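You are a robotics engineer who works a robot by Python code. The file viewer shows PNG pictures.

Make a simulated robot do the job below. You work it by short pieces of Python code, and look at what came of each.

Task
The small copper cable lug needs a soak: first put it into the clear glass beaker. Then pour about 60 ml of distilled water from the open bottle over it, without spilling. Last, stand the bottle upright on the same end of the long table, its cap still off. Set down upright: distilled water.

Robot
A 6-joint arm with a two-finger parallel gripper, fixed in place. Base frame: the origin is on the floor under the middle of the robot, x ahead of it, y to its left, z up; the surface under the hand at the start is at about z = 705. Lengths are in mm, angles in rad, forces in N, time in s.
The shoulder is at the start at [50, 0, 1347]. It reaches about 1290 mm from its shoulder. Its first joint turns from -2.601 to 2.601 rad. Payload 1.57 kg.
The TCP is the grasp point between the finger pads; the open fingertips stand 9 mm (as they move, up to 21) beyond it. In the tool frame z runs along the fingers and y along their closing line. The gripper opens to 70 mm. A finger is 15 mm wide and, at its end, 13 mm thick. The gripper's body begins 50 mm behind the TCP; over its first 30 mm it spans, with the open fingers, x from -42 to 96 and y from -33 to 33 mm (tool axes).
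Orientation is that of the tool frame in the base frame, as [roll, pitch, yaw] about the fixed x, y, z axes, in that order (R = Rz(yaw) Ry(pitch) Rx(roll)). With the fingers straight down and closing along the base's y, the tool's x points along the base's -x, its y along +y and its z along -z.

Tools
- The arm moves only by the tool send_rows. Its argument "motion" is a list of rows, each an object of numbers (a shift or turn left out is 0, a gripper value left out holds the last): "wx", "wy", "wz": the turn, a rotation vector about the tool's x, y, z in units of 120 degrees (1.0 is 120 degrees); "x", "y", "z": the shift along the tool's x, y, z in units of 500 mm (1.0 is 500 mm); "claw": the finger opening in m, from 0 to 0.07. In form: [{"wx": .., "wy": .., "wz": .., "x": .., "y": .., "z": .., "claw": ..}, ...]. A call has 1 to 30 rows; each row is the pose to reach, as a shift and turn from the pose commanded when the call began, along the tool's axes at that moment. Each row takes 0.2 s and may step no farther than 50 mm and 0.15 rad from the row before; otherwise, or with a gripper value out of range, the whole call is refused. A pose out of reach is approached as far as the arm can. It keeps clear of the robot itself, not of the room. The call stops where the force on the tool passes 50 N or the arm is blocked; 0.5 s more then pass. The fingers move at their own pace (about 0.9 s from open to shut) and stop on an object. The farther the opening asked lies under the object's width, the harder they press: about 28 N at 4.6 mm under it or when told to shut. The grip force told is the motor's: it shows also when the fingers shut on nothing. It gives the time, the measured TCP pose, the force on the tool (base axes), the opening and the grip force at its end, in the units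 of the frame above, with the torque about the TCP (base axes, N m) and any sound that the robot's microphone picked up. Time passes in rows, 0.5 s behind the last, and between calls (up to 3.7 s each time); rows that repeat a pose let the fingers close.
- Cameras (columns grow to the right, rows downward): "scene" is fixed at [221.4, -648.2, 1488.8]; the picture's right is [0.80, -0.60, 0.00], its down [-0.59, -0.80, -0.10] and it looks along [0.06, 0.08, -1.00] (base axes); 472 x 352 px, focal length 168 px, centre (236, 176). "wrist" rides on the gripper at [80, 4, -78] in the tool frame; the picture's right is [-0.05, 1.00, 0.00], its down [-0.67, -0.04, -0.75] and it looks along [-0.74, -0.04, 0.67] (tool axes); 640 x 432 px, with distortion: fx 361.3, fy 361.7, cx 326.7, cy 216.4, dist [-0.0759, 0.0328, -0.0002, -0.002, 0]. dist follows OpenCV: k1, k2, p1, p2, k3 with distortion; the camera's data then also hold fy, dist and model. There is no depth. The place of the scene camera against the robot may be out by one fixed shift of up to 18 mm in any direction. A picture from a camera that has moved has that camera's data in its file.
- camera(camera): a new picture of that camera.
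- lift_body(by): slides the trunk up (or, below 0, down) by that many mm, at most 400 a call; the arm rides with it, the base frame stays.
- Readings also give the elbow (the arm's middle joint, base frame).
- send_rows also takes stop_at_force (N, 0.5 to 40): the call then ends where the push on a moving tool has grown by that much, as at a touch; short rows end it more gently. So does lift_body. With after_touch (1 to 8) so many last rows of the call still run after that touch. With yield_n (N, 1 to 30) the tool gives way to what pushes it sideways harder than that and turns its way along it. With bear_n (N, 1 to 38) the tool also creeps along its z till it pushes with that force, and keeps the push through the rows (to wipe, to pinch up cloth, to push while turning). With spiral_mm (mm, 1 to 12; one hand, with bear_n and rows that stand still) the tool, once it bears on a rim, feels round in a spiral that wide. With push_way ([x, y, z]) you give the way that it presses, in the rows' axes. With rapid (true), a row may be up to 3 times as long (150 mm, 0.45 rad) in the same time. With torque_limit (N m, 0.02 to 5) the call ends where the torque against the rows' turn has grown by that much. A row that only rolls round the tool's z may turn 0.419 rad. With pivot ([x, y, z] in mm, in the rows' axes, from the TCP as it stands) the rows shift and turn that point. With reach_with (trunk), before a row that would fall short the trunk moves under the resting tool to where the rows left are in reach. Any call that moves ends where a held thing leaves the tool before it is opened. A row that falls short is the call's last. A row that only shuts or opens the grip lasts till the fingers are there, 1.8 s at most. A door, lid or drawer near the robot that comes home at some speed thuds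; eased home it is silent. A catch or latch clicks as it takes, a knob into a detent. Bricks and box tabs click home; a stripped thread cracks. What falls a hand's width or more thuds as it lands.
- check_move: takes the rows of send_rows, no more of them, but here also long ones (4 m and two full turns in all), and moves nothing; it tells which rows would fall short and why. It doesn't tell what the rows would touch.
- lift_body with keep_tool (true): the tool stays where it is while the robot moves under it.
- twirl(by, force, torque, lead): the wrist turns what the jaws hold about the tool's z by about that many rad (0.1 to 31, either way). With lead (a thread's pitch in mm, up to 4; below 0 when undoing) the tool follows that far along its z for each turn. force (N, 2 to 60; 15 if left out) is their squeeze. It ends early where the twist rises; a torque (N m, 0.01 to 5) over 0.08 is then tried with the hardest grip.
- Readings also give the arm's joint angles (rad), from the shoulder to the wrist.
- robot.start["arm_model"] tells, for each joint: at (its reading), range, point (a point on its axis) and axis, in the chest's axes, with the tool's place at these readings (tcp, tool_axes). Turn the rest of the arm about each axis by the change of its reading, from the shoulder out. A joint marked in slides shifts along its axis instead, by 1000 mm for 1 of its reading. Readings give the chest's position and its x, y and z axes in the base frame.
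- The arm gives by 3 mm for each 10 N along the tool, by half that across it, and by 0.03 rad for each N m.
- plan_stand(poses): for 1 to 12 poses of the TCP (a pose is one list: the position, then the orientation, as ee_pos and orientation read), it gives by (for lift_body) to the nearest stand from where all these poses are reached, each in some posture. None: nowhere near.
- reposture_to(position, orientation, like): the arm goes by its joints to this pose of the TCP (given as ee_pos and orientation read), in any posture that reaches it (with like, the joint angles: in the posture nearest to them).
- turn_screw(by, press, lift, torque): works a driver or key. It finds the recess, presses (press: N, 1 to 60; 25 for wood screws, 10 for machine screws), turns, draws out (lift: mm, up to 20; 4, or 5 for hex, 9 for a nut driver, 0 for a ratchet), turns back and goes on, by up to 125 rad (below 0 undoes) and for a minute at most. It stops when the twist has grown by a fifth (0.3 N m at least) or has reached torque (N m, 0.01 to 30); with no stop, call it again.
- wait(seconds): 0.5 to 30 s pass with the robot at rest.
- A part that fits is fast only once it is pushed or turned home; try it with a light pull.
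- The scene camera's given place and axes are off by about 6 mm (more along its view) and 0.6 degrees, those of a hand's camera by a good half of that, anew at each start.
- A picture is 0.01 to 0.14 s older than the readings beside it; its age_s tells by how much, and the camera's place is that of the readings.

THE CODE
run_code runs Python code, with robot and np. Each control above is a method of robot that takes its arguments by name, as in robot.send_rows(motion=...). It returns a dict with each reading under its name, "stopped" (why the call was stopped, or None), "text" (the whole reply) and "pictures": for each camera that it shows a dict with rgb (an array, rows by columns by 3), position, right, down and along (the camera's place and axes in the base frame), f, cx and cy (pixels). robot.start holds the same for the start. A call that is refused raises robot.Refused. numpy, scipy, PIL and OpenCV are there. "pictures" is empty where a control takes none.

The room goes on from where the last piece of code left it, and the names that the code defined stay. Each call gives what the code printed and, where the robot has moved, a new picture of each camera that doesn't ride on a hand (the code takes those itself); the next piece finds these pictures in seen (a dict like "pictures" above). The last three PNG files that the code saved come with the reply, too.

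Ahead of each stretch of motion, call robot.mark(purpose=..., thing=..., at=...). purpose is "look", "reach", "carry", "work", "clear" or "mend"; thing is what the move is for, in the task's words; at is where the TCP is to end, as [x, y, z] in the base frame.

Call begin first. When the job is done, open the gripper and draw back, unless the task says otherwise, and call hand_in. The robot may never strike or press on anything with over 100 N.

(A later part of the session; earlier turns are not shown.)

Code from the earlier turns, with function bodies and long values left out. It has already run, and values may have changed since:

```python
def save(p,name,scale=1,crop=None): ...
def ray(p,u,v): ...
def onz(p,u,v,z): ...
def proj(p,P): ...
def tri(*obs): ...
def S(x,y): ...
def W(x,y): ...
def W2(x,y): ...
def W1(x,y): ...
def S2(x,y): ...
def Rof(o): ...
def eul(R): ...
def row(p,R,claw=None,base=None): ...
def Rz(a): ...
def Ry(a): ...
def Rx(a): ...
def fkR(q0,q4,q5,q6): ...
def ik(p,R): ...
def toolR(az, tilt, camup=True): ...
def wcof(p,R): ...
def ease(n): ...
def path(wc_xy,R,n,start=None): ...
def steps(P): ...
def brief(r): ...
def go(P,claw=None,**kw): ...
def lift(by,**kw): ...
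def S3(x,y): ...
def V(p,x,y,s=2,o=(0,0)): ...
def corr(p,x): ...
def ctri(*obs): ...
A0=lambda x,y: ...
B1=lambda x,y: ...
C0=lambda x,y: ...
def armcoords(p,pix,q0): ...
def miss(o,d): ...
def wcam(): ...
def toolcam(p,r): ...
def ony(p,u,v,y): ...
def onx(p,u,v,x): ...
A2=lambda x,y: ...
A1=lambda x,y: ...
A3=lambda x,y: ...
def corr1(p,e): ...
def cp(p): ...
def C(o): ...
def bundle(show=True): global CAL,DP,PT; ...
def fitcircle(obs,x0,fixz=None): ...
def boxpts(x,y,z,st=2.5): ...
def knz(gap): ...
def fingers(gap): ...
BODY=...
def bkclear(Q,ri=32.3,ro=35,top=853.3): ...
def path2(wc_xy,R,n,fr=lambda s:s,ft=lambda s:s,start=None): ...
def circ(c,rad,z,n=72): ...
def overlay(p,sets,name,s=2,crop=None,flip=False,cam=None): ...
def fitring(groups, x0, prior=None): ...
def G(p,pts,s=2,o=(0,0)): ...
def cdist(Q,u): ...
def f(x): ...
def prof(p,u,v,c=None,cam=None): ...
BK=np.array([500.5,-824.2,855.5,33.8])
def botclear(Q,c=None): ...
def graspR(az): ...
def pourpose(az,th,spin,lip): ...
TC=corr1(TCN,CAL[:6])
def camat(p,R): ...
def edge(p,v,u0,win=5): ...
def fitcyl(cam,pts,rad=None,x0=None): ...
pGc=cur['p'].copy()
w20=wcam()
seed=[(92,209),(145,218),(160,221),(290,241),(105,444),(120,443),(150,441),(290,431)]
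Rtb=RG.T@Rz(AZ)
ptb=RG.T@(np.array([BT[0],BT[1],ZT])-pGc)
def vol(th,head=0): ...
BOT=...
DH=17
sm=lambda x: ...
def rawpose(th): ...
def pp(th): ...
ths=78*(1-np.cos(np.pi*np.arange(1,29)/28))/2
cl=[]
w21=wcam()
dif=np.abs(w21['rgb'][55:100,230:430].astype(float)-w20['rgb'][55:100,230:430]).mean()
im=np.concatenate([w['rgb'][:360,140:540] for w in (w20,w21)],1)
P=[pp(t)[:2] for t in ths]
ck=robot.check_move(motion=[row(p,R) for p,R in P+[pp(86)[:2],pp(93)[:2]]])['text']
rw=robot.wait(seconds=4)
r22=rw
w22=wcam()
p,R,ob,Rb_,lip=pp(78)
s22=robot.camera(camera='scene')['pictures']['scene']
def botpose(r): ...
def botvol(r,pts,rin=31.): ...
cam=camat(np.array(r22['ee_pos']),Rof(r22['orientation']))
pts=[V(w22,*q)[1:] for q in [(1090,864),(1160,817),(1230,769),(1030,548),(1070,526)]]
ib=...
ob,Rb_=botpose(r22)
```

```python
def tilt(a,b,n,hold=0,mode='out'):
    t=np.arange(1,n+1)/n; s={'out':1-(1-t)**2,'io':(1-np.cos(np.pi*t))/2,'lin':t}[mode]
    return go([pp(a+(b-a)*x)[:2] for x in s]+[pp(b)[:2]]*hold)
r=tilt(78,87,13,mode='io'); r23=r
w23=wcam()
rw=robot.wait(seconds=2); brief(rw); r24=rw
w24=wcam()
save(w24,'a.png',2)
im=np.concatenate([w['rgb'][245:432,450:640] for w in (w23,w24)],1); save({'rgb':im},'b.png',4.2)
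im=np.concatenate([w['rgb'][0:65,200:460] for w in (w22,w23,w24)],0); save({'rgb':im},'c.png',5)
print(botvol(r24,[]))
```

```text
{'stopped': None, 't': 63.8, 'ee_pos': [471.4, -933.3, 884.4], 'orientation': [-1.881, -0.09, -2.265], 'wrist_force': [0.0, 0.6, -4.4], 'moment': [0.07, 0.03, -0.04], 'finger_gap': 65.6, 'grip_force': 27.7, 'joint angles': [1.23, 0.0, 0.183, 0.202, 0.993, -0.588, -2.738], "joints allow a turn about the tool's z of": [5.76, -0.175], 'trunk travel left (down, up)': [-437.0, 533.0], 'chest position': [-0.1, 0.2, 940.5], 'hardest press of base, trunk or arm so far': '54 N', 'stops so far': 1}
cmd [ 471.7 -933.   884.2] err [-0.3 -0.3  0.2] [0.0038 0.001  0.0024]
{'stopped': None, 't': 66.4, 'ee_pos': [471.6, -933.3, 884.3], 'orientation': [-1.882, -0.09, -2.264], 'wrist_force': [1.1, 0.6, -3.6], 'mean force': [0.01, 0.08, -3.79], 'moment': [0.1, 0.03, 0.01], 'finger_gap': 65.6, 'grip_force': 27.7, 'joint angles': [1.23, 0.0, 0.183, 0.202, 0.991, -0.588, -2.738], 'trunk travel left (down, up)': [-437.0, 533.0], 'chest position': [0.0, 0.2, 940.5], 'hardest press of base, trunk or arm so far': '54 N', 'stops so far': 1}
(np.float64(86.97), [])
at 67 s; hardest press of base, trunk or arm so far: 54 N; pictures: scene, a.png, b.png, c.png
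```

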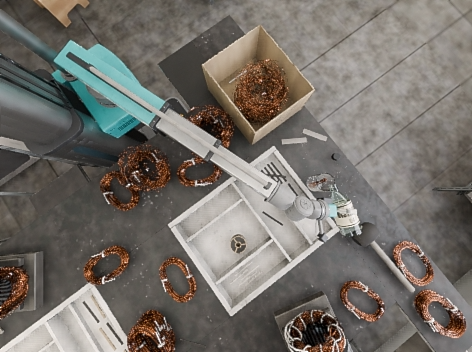

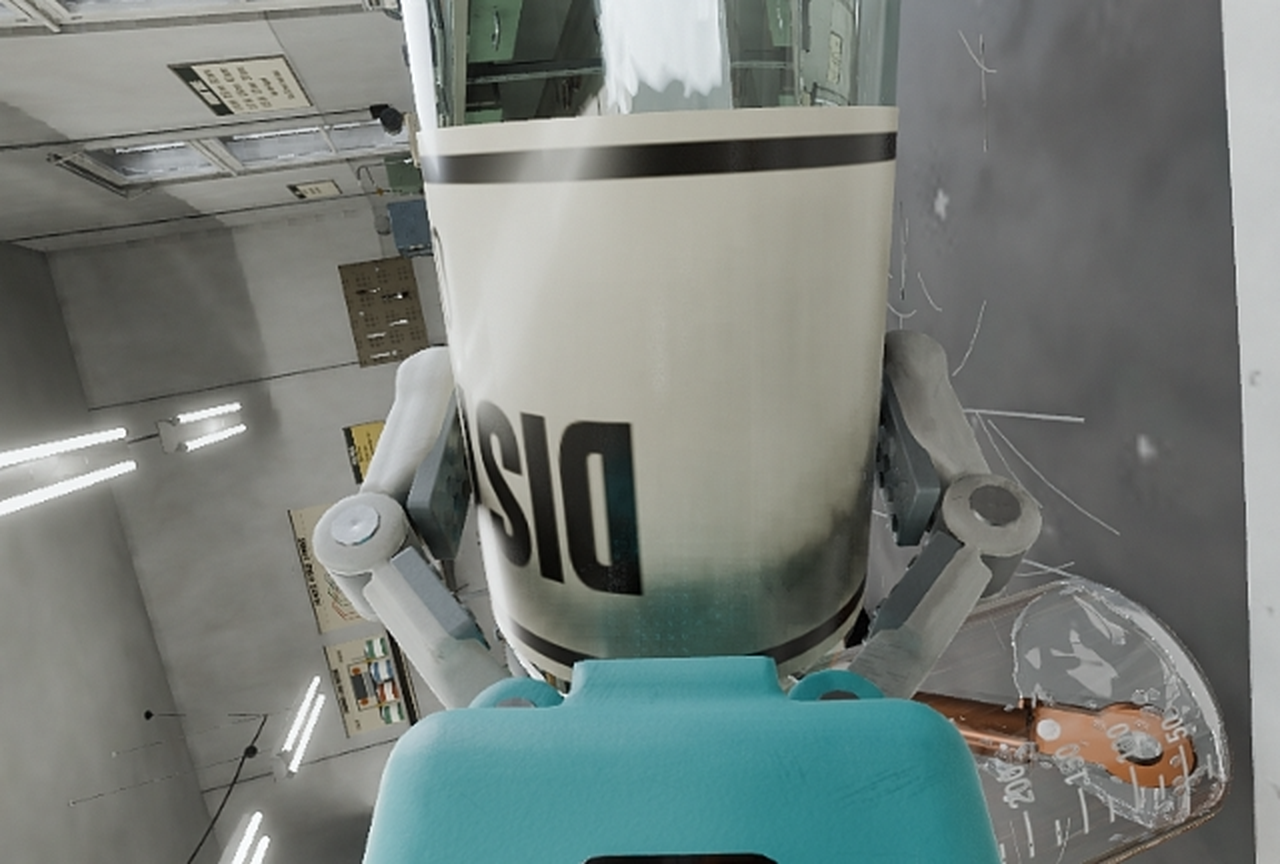

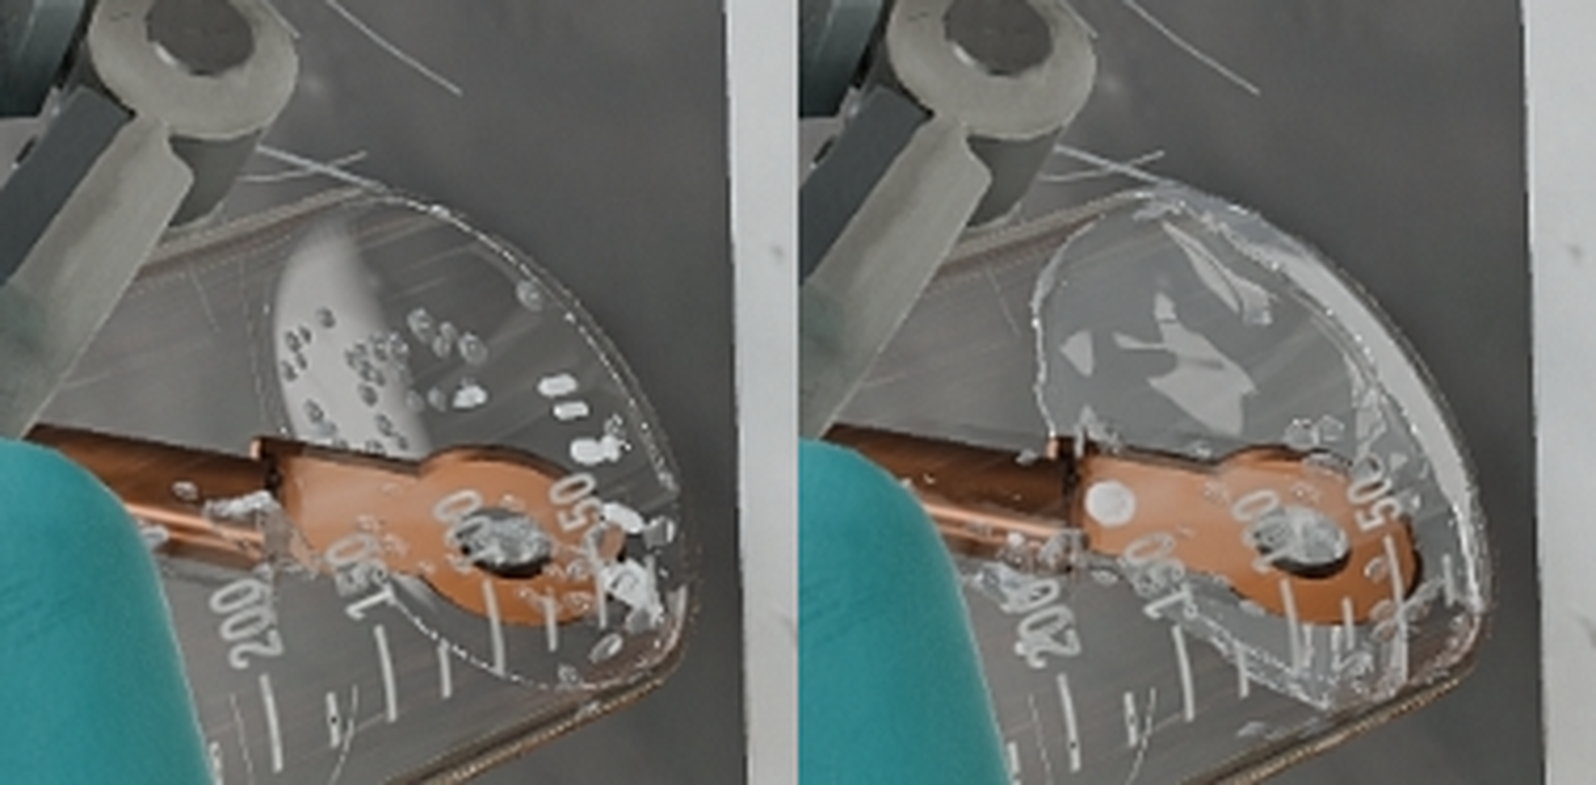

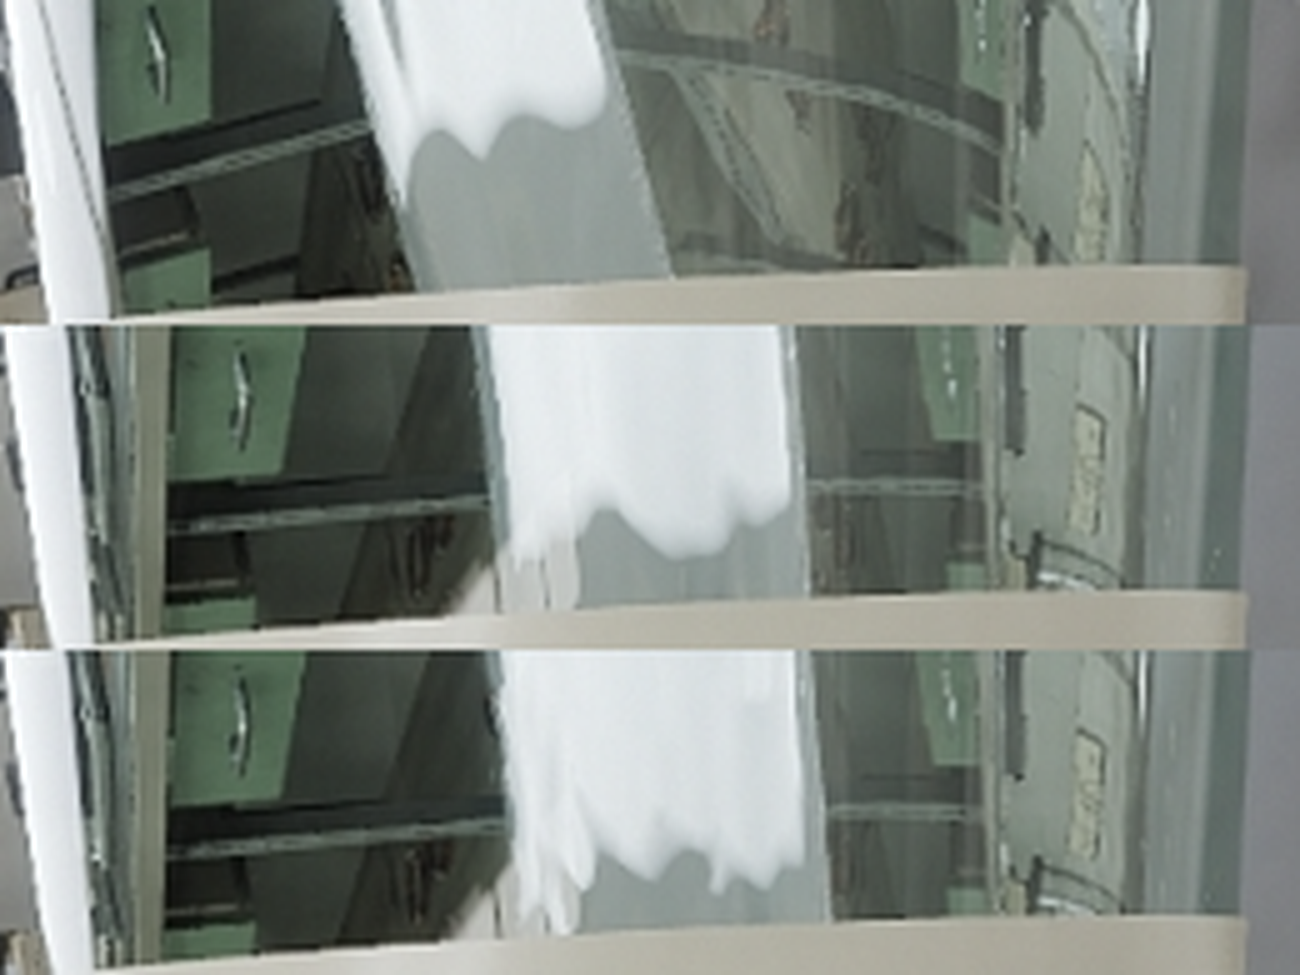

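```python
print(botvol(r23,[V(w23,*q,5,(200,0))[1:] for q in [(797,3),(810,262)]]),botvol(r24,[V(w24,*q,5,(200,0))[1:] for q in [(807,3),(832,268)]]))
rc=robot.camera(camera='wrist'); w25=rc['pictures']['wrist']; print(rc['text'][:200])
save(w25,'b.png',6,(450,265,640,432))
im=np.concatenate([w['rgb'][0:65,200:460] for w in (w24,w25)],0); save({'rgb':im},'c.png',5)
s25=robot.camera(camera='scene')['pictures']['scene']; save(s25,'a.png',10,(275,150,365,235))
```

```text
(np.float64(86.99), [(np.float64(5.0), 205), (np.float64(5.2), 207)]) (np.float64(86.97), [(np.float64(4.6), 202), (np.float64(4.2), 198)])
taken
at 71 s; hardest press of base, trunk or arm so far: 54 N; pictures: b.png, c.png, a.png
```

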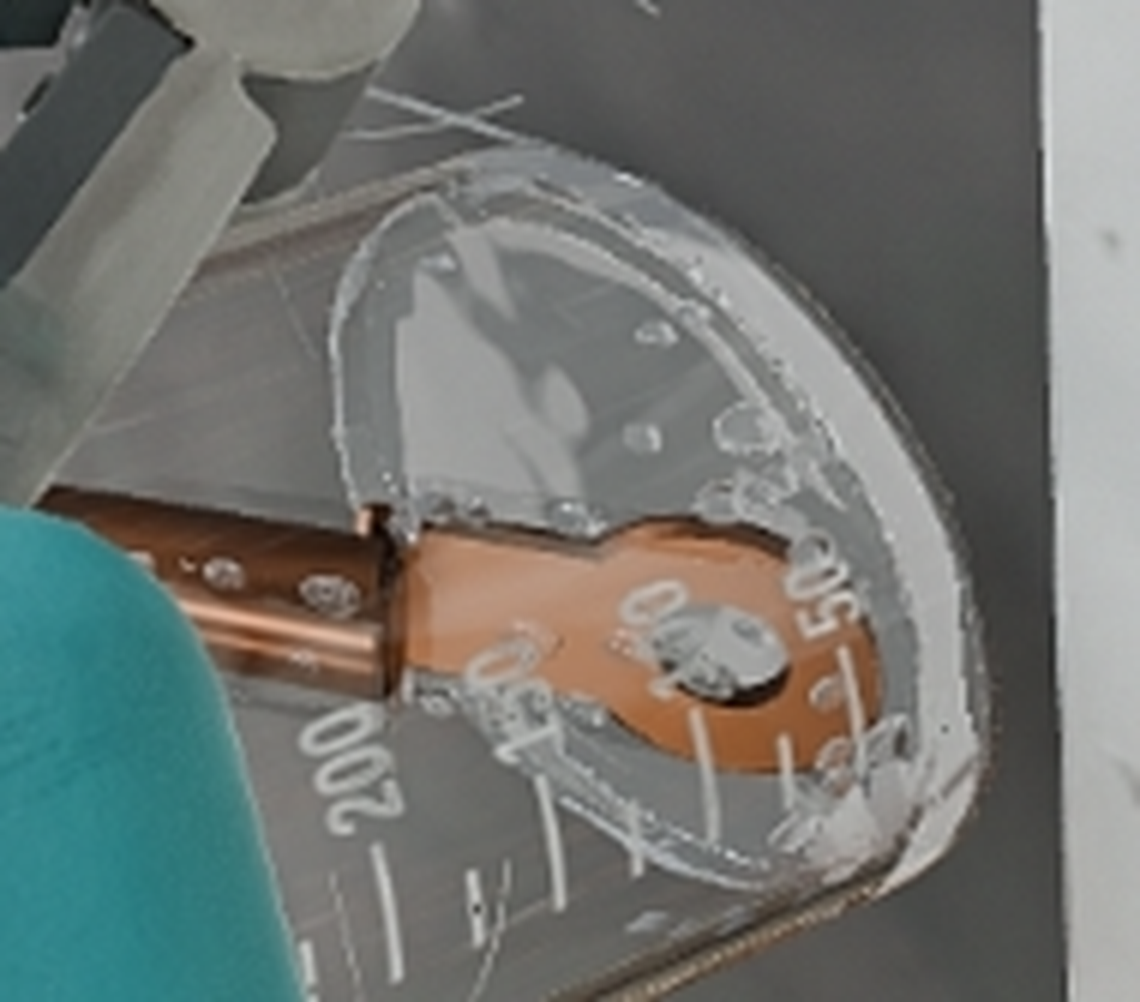

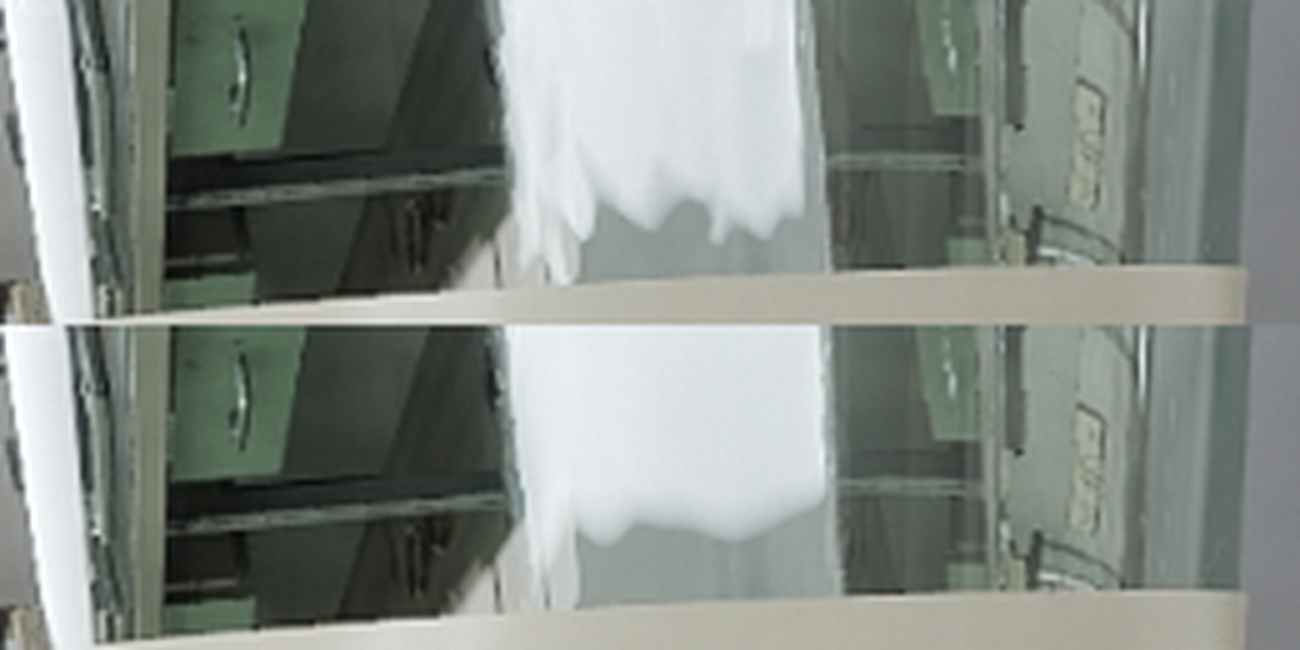

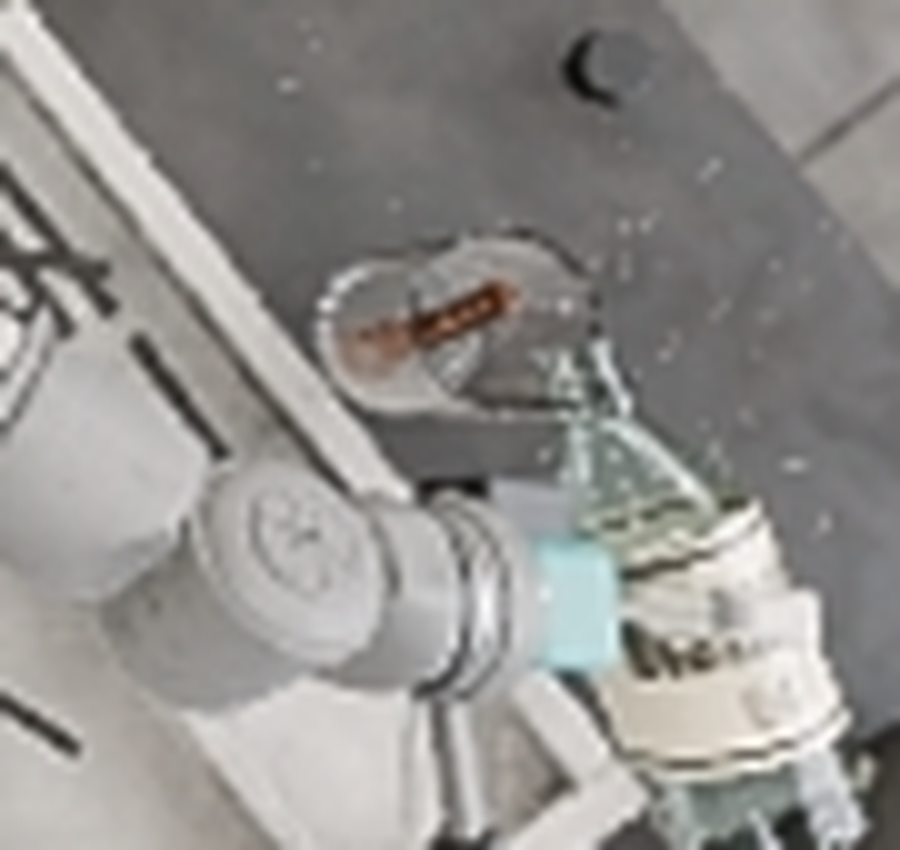

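```python
def wline(w):
    g=w['rgb'].astype(float).mean(2); pts=[]
    for v in range(4,50,3):
        rowv=g[v-1:v+2].mean(0); thr=125
        i=345
        while i<430 and not(rowv[i]>thr and rowv[i+1]<=thr and rowv[i+2:i+6].mean()<thr): i+=1
        pts.append((i+(rowv[i]-thr)/(rowv[i]-rowv[i+1]+1e-9),v))
    return pts
def bv(w,r):
    th,o=botvol(r,wline(w)); o=np.array(o,float); return th,np.median(o,0),o[:,1].std().round(1)
print([bv(w,r24) for w in (w23,w24,w25)])
w26=wcam(); print(bv(w26,r24))
r=tilt(87,89.2,5,mode='lin'); r27=r
w27=wcam(); print(bv(w27,r27))
rw=robot.wait(seconds=3); brief(rw); r28=rw; w28=wcam(); print(bv(w28,r28))
im=np.concatenate([w['rgb'][265:432,450:640] for w in (w26,w28)],1); save({'rgb':im},'b.png',4.2)
im=np.concatenate([w['rgb'][0:65,200:460] for w in (w26,w27,w28)],0); save({'rgb':im},'c.png',5)
```

```text
[(np.float64(86.97), array([  5. , 205.5]), np.float64(0.5)), (np.float64(86.97), array([  4.3, 199. ]), np.float64(0.5)), (np.float64(86.97), array([  3.6, 193. ]), np.float64(1.0))]
(np.float64(86.97), array([  3.8, 194. ]), np.float64(0.7))
{'stopped': None, 't': 73.2, 'ee_pos': [473.1, -933.1, 886.6], 'orientation': [-1.873, -0.128, -2.262], 'wrist_force': [-0.2, -0.4, -3.0], 'moment': [0.03, -0.05, 0.01], 'finger_gap': 65.6, 'grip_force': 27.6, 'joint angles': [1.229, 0.0, 0.183, 0.202, 0.997, -0.572, -2.777], "joints allow a turn about the tool's z of": [5.76, -0.175], 'trunk travel left (down, up)': [-437.0, 533.0], 'chest position': [-0.2, -0.7, 941.4], 'hardest press of base, trunk or arm so far': '54 N', 'stops so far': 1}
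cmd [ 471.8 -932.7  887.2] err [ 1.3 -0.4 -0.6] [-0.0038 -0.0025 -0.002 ]
(np.float64(89.16), array([  7.4, 192. ]), np.float64(0.4))
{'stopped': None, 't': 76.8, 'ee_pos': [473.1, -933.1, 886.7], 'orientation': [-1.873, -0.128, -2.262], 'wrist_force': [0.1, -0.4, -3.9], 'mean force': [0.02, 0.13, -3.65], 'moment': [0.04, 0.01, 0.0], 'finger_gap': 65.6, 'grip_force': 27.8, 'joint angles': [1.229, 0.0, 0.183, 0.202, 0.997, -0.572, -2.777], 'trunk travel left (down, up)': [-437.0, 533.0], 'chest position': [-0.3, -0.7, 941.4], 'hardest press of base, trunk or arm so far': '54 N', 'stops so far': 1}
(np.float64(89.16), array([  5., 170.]), np.float64(1.1))
at 77 s; hardest press of base, trunk or arm so far: 54 N; pictures: scene, b.png, c.png
```

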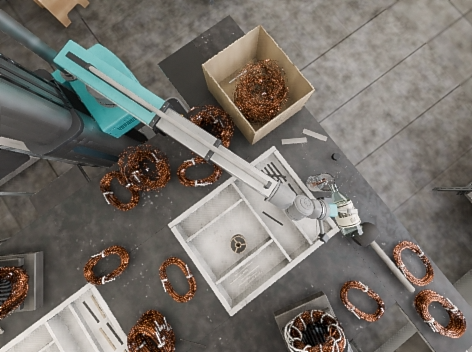

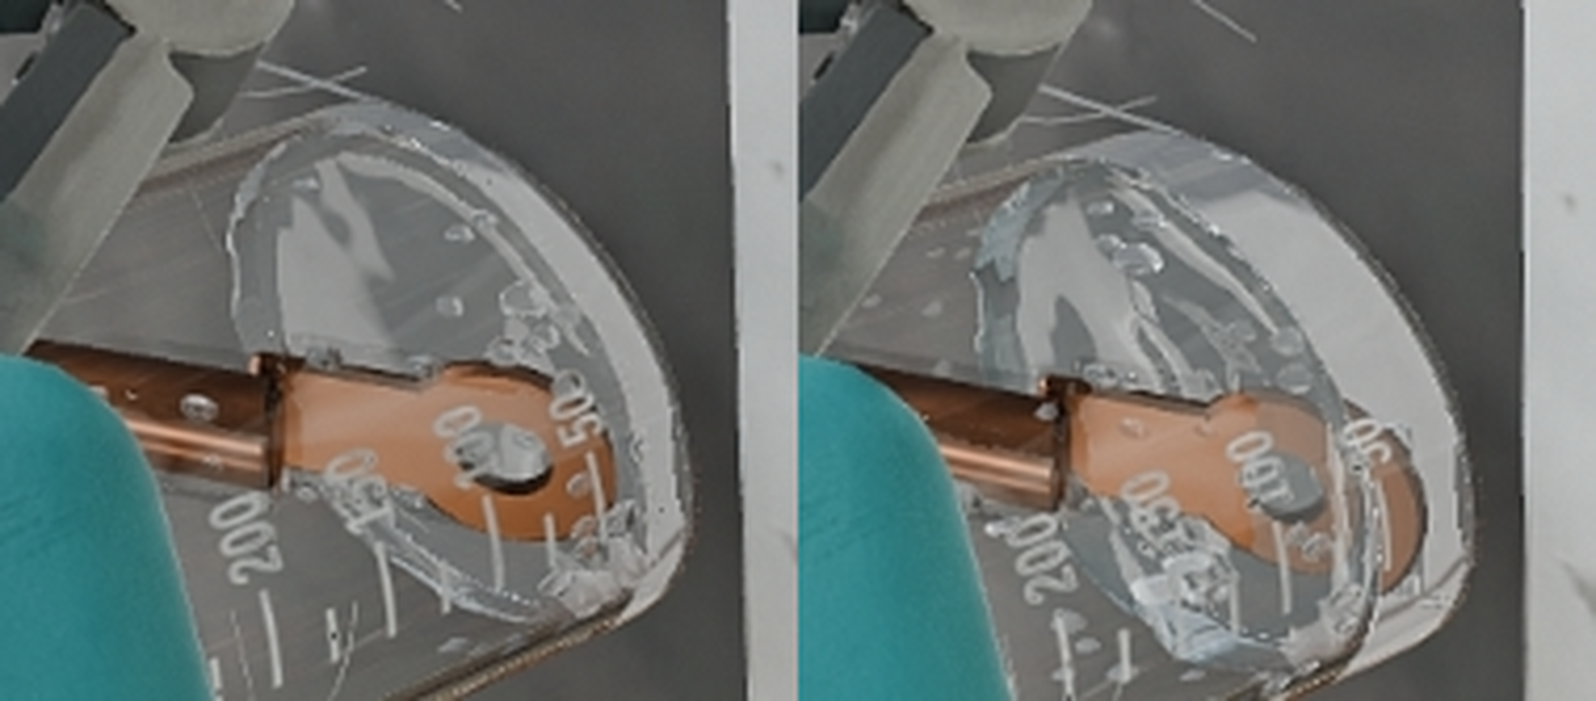

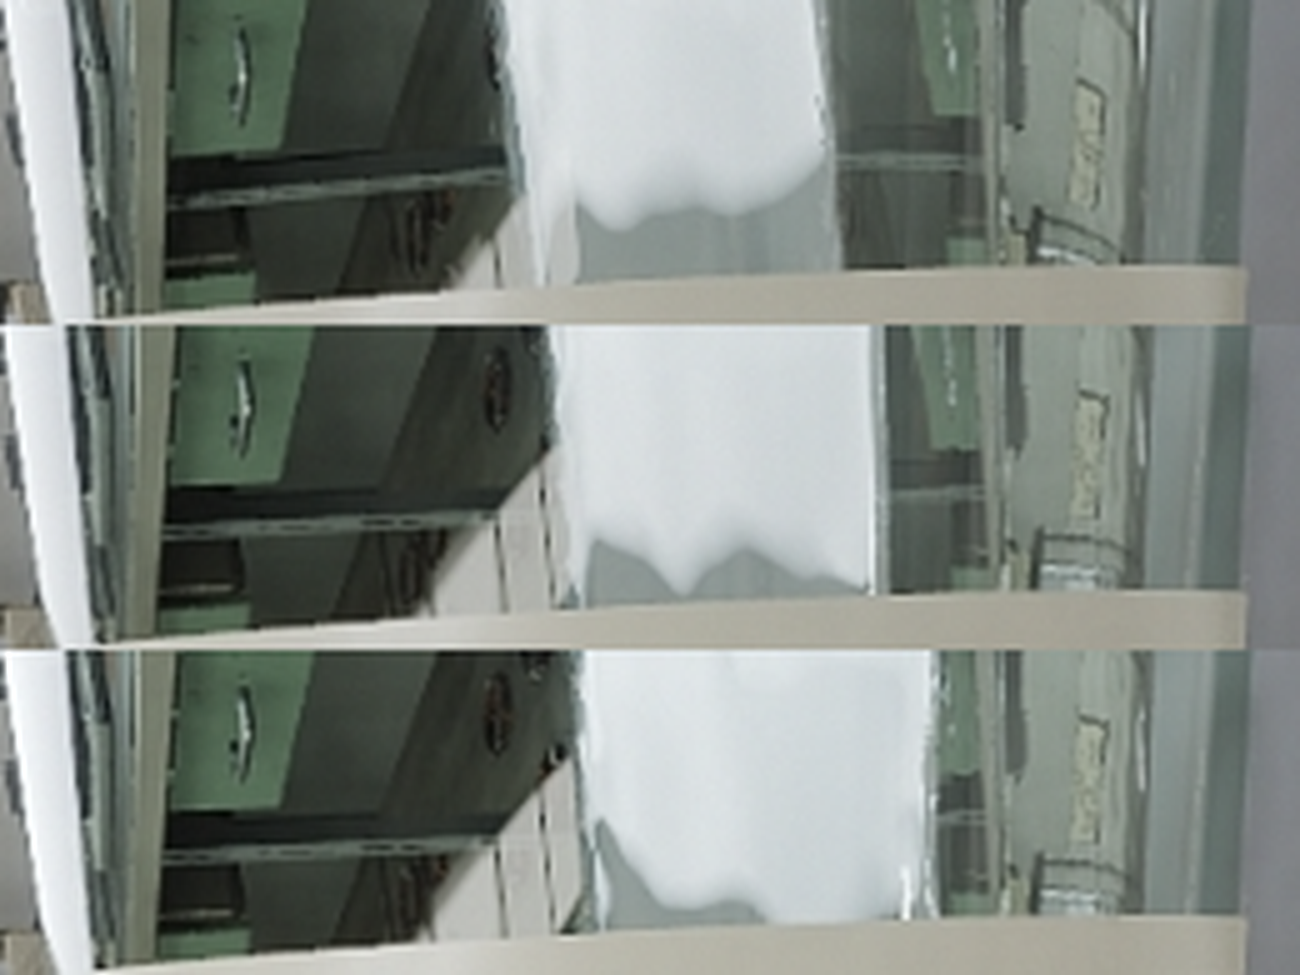

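```python
w29=wcam(); print(bv(w29,r28))
save(w29,'a.png',8,(465,285,625,432)); save(w28,'b.png',8,(465,285,625,432))
```

```text
(np.float64(89.16), array([  4.6, 166. ]), np.float64(1.0))
at 81 s; hardest press of base, trunk or arm so far: 54 N; pictures: a.png, b.png
```

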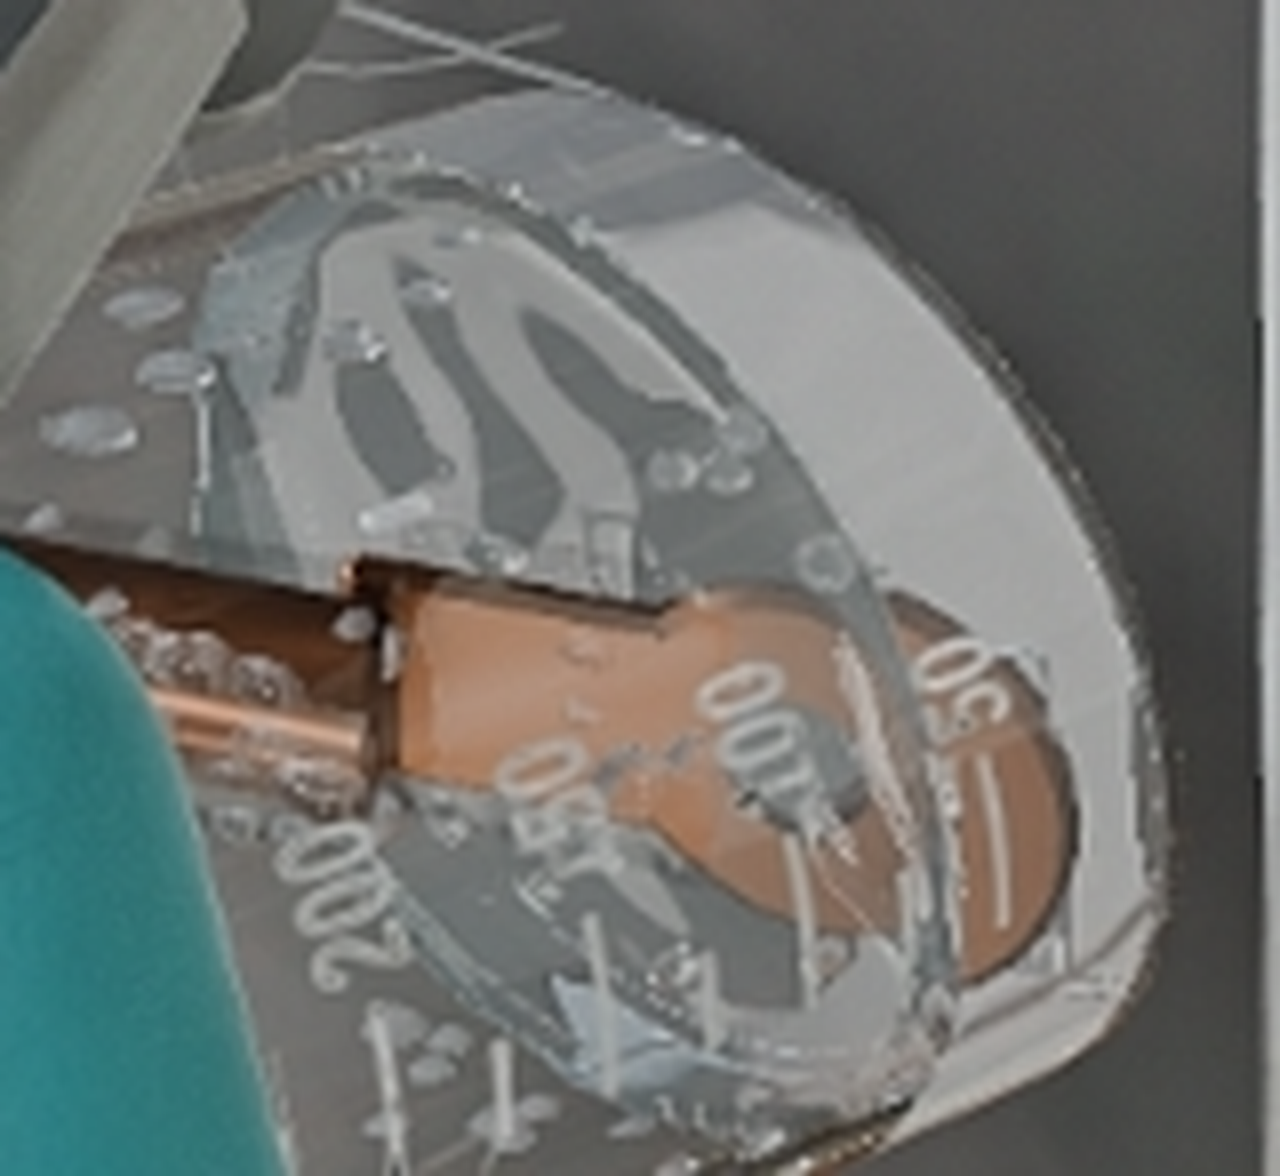

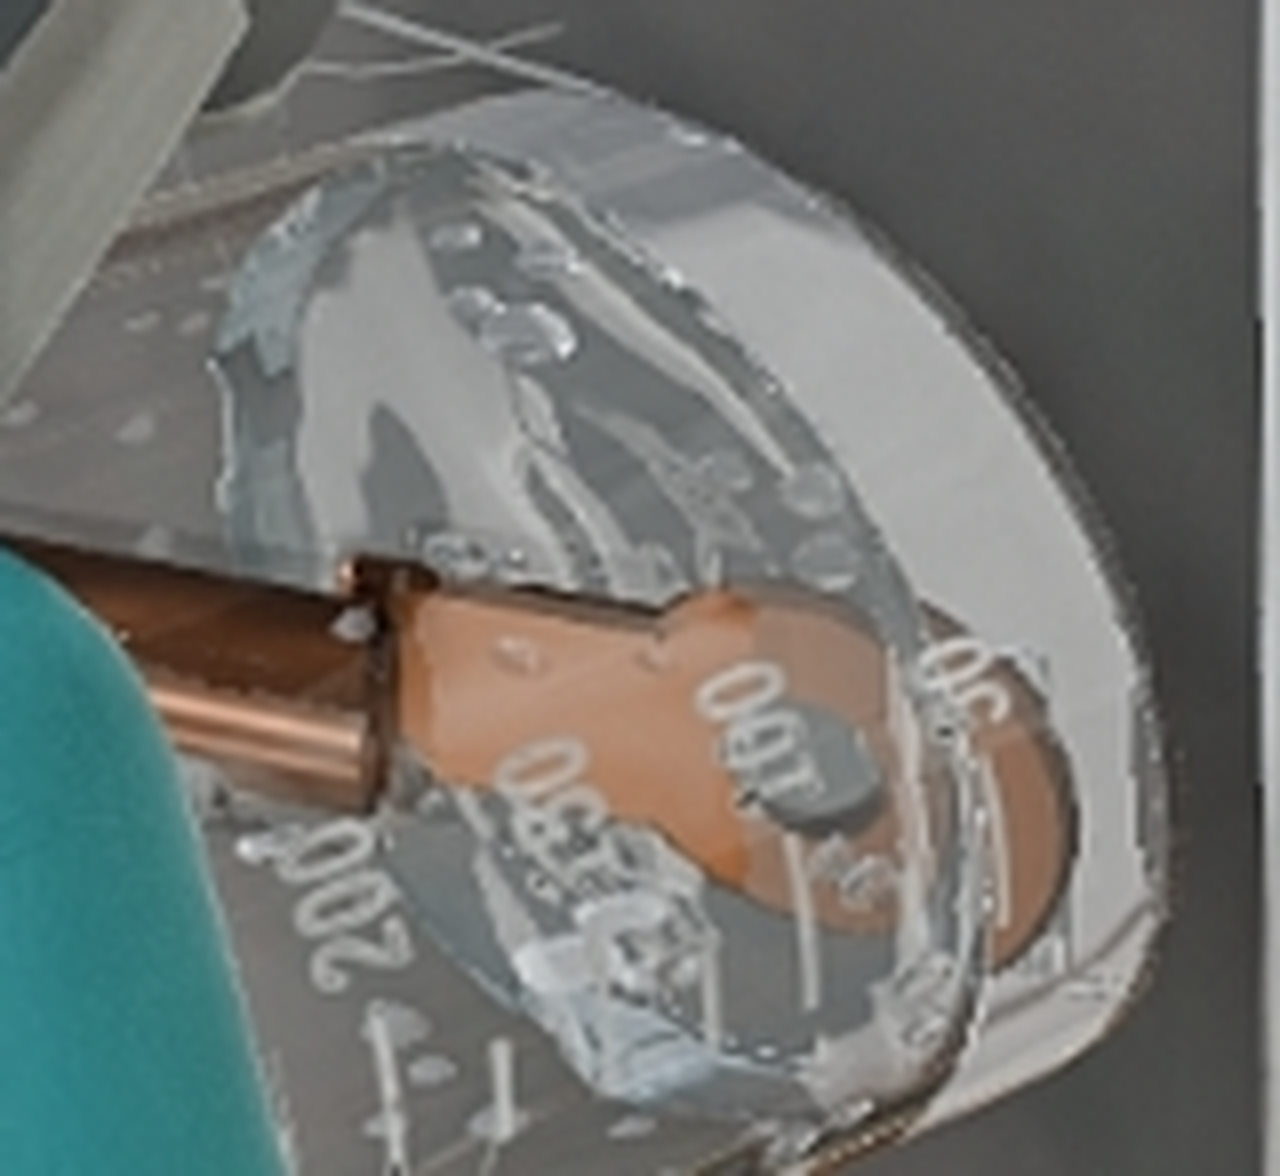

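```python
w30=wcam(); print(bv(w30,r28))
r=tilt(89.2,78,12,mode='io')
w31=wcam()
rw=robot.wait(seconds=20); brief(rw); r32=rw; w32=wcam()
im=np.concatenate([w['rgb'][250:410,480:640] for w in (w31,w32)],1); save({'rgb':im},'b.png',5)
im=np.concatenate([w['rgb'][0:65,200:460] for w in (w22,w31,w32)],0); save({'rgb':im},'c.png',5)
save(w32,'a.png',2)
```

```text
(np.float64(89.16), array([  4.35, 164.  ]), np.float64(1.3))
{'stopped': None, 't': 88.2, 'ee_pos': [472.3, -932.8, 873.3], 'orientation': [-1.949, 0.051, -2.263], 'wrist_force': [0.0, -0.5, -3.9], 'moment': [0.06, -0.04, -0.02], 'finger_gap': 65.6, 'grip_force': 27.7, 'joint angles': [1.236, 0.0, 0.187, 0.206, 0.934, -0.668, -2.562], "joints allow a turn about the tool's z of": [5.585, -0.349], 'trunk travel left (down, up)': [-437.0, 533.0], 'chest position': [-0.3, -0.7, 941.4], 'hardest press of base, trunk or arm so far': '54 N', 'stops so far': 1}
cmd [ 471.8 -932.8  873. ] err [ 0.5 -0.   0.3] [-0.0011  0.0017 -0.0004]
{'stopped': None, 't': 108.7, 'ee_pos': [472.2, -932.8, 873.3], 'orientation': [-1.948, 0.051, -2.264], 'wrist_force': [0.0, -0.4, -4.0], 'mean force': [0.03, 0.02, -3.57], 'moment': [0.05, 0.0, -0.02], 'finger_gap': 65.6, 'grip_force': 28.1, 'joint angles': [1.237, 0.0, 0.187, 0.206, 0.934, -0.667, -2.562], 'trunk travel left (down, up)': [-437.0, 533.0], 'chest position': [-0.3, -0.7, 941.4], 'hardest press of base, trunk or arm so far': '54 N', 'stops so far': 1}
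at 109 s; hardest press of base, trunk or arm so far: 54 N; pictures: scene, b.png, c.png, a.png
```

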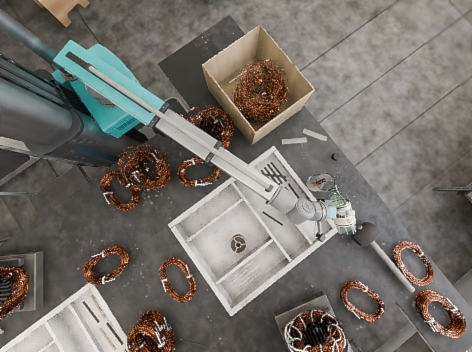

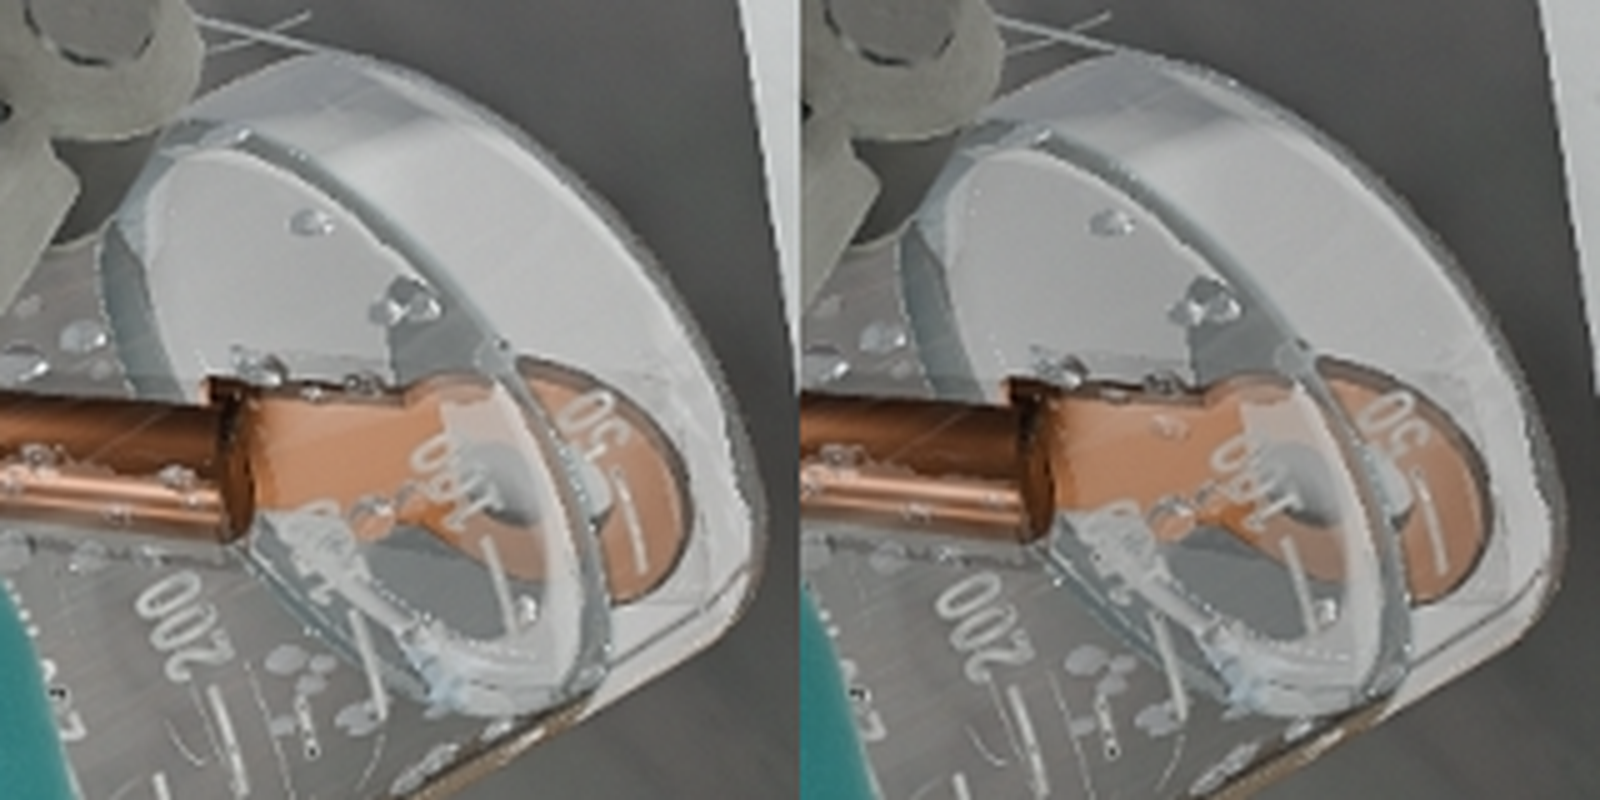

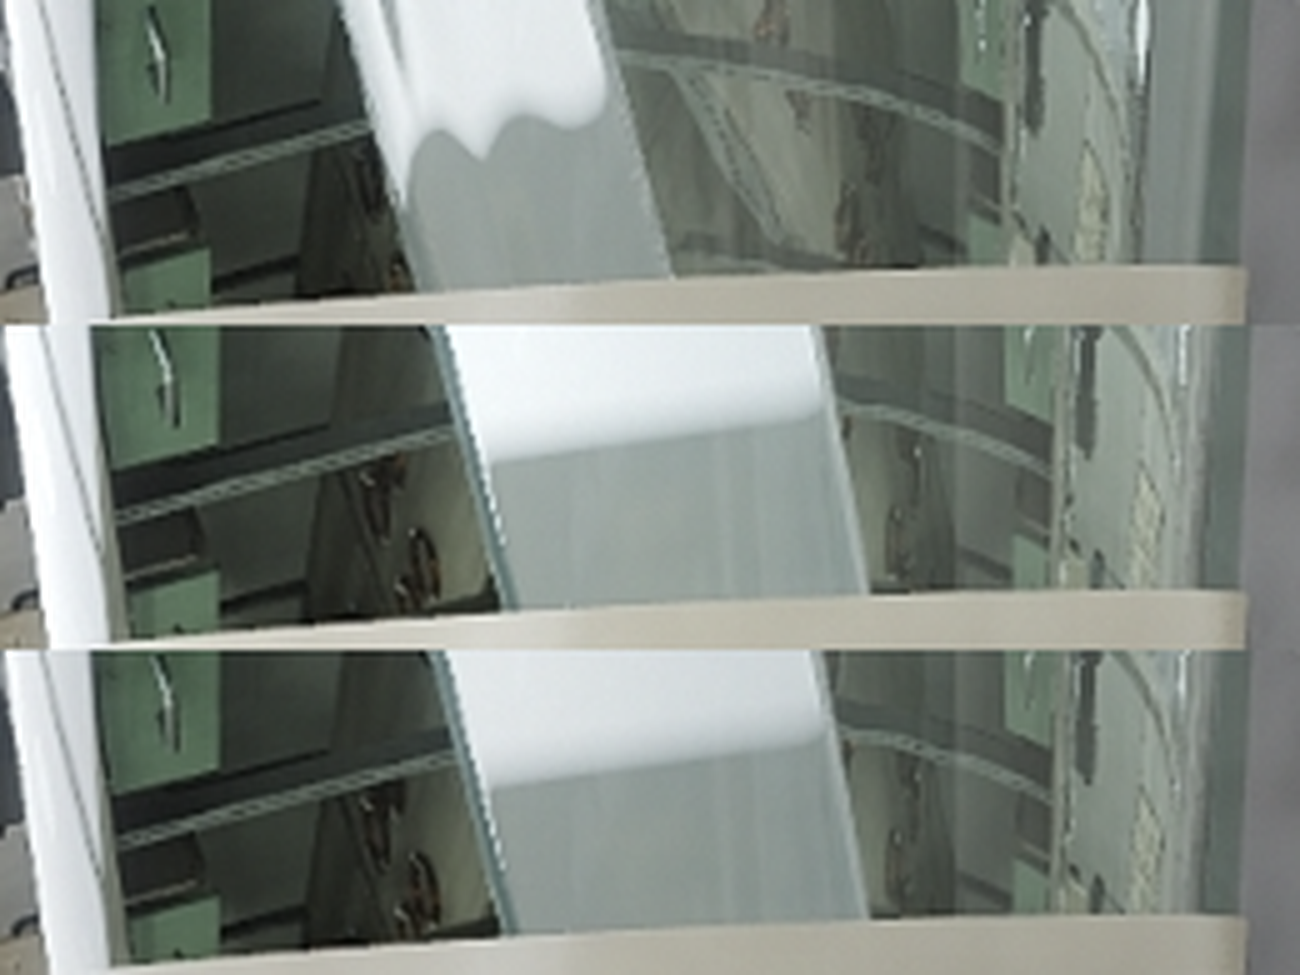

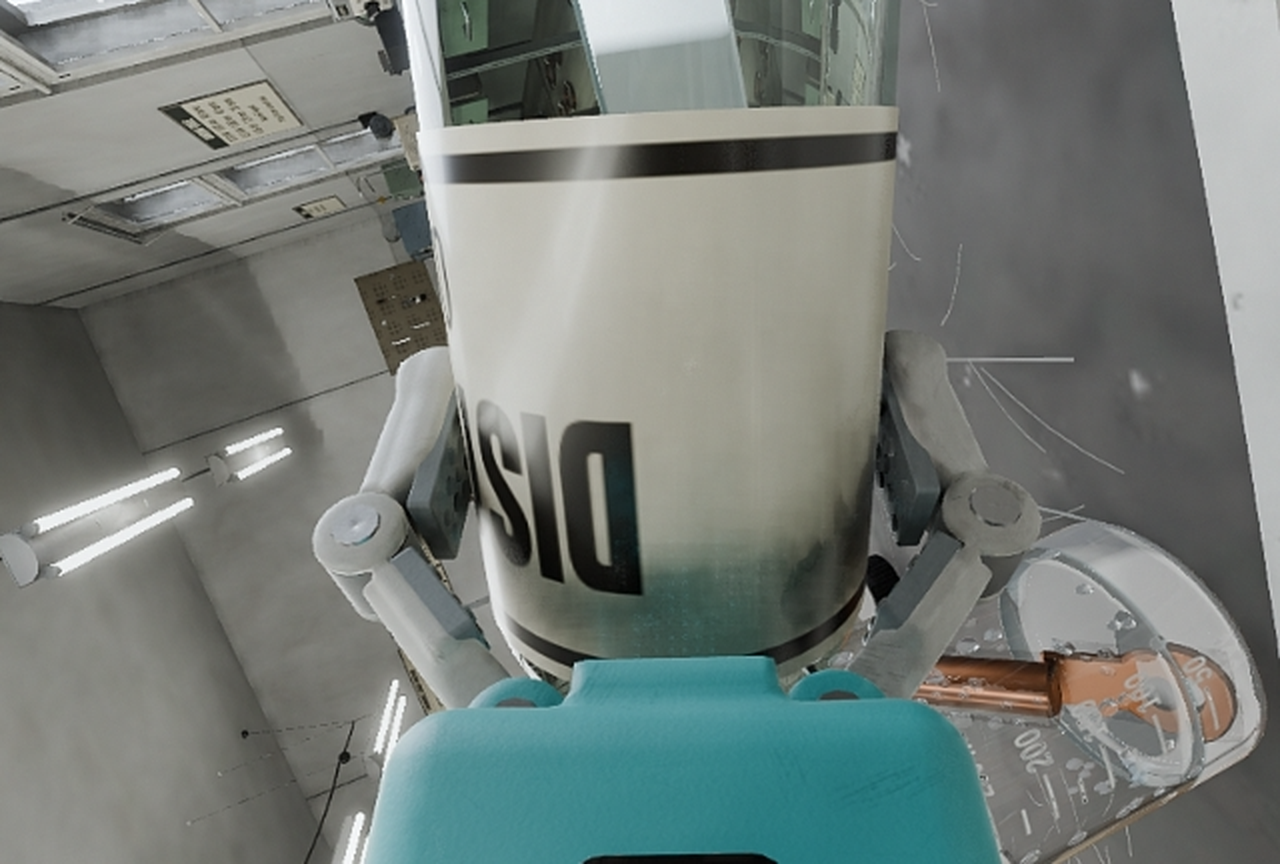

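```python
print(botvol(r22,[V(w22,*q,5,(200,0))[1:] for q in [(600,3),(673,275)]]),botvol(r32,[V(w32,*q,5,(200,0))[1:] for q in [(821,3),(868,263)]]))
s32=robot.camera(camera='scene')['pictures']['scene']
im=np.concatenate([w['rgb'][150:235,285:365] for w in (s22,s32)],1); save({'rgb':im},'b.png',10)
```

```text
(np.float64(77.83), [(np.float64(-11.9), 207), (np.float64(-12.0), 206)]) (np.float64(78.05), [(np.float64(-19.8), 141), (np.float64(-19.6), 142)])
at 109 s; hardest press of base, trunk or arm so far: 54 N; pictures: b.png
```

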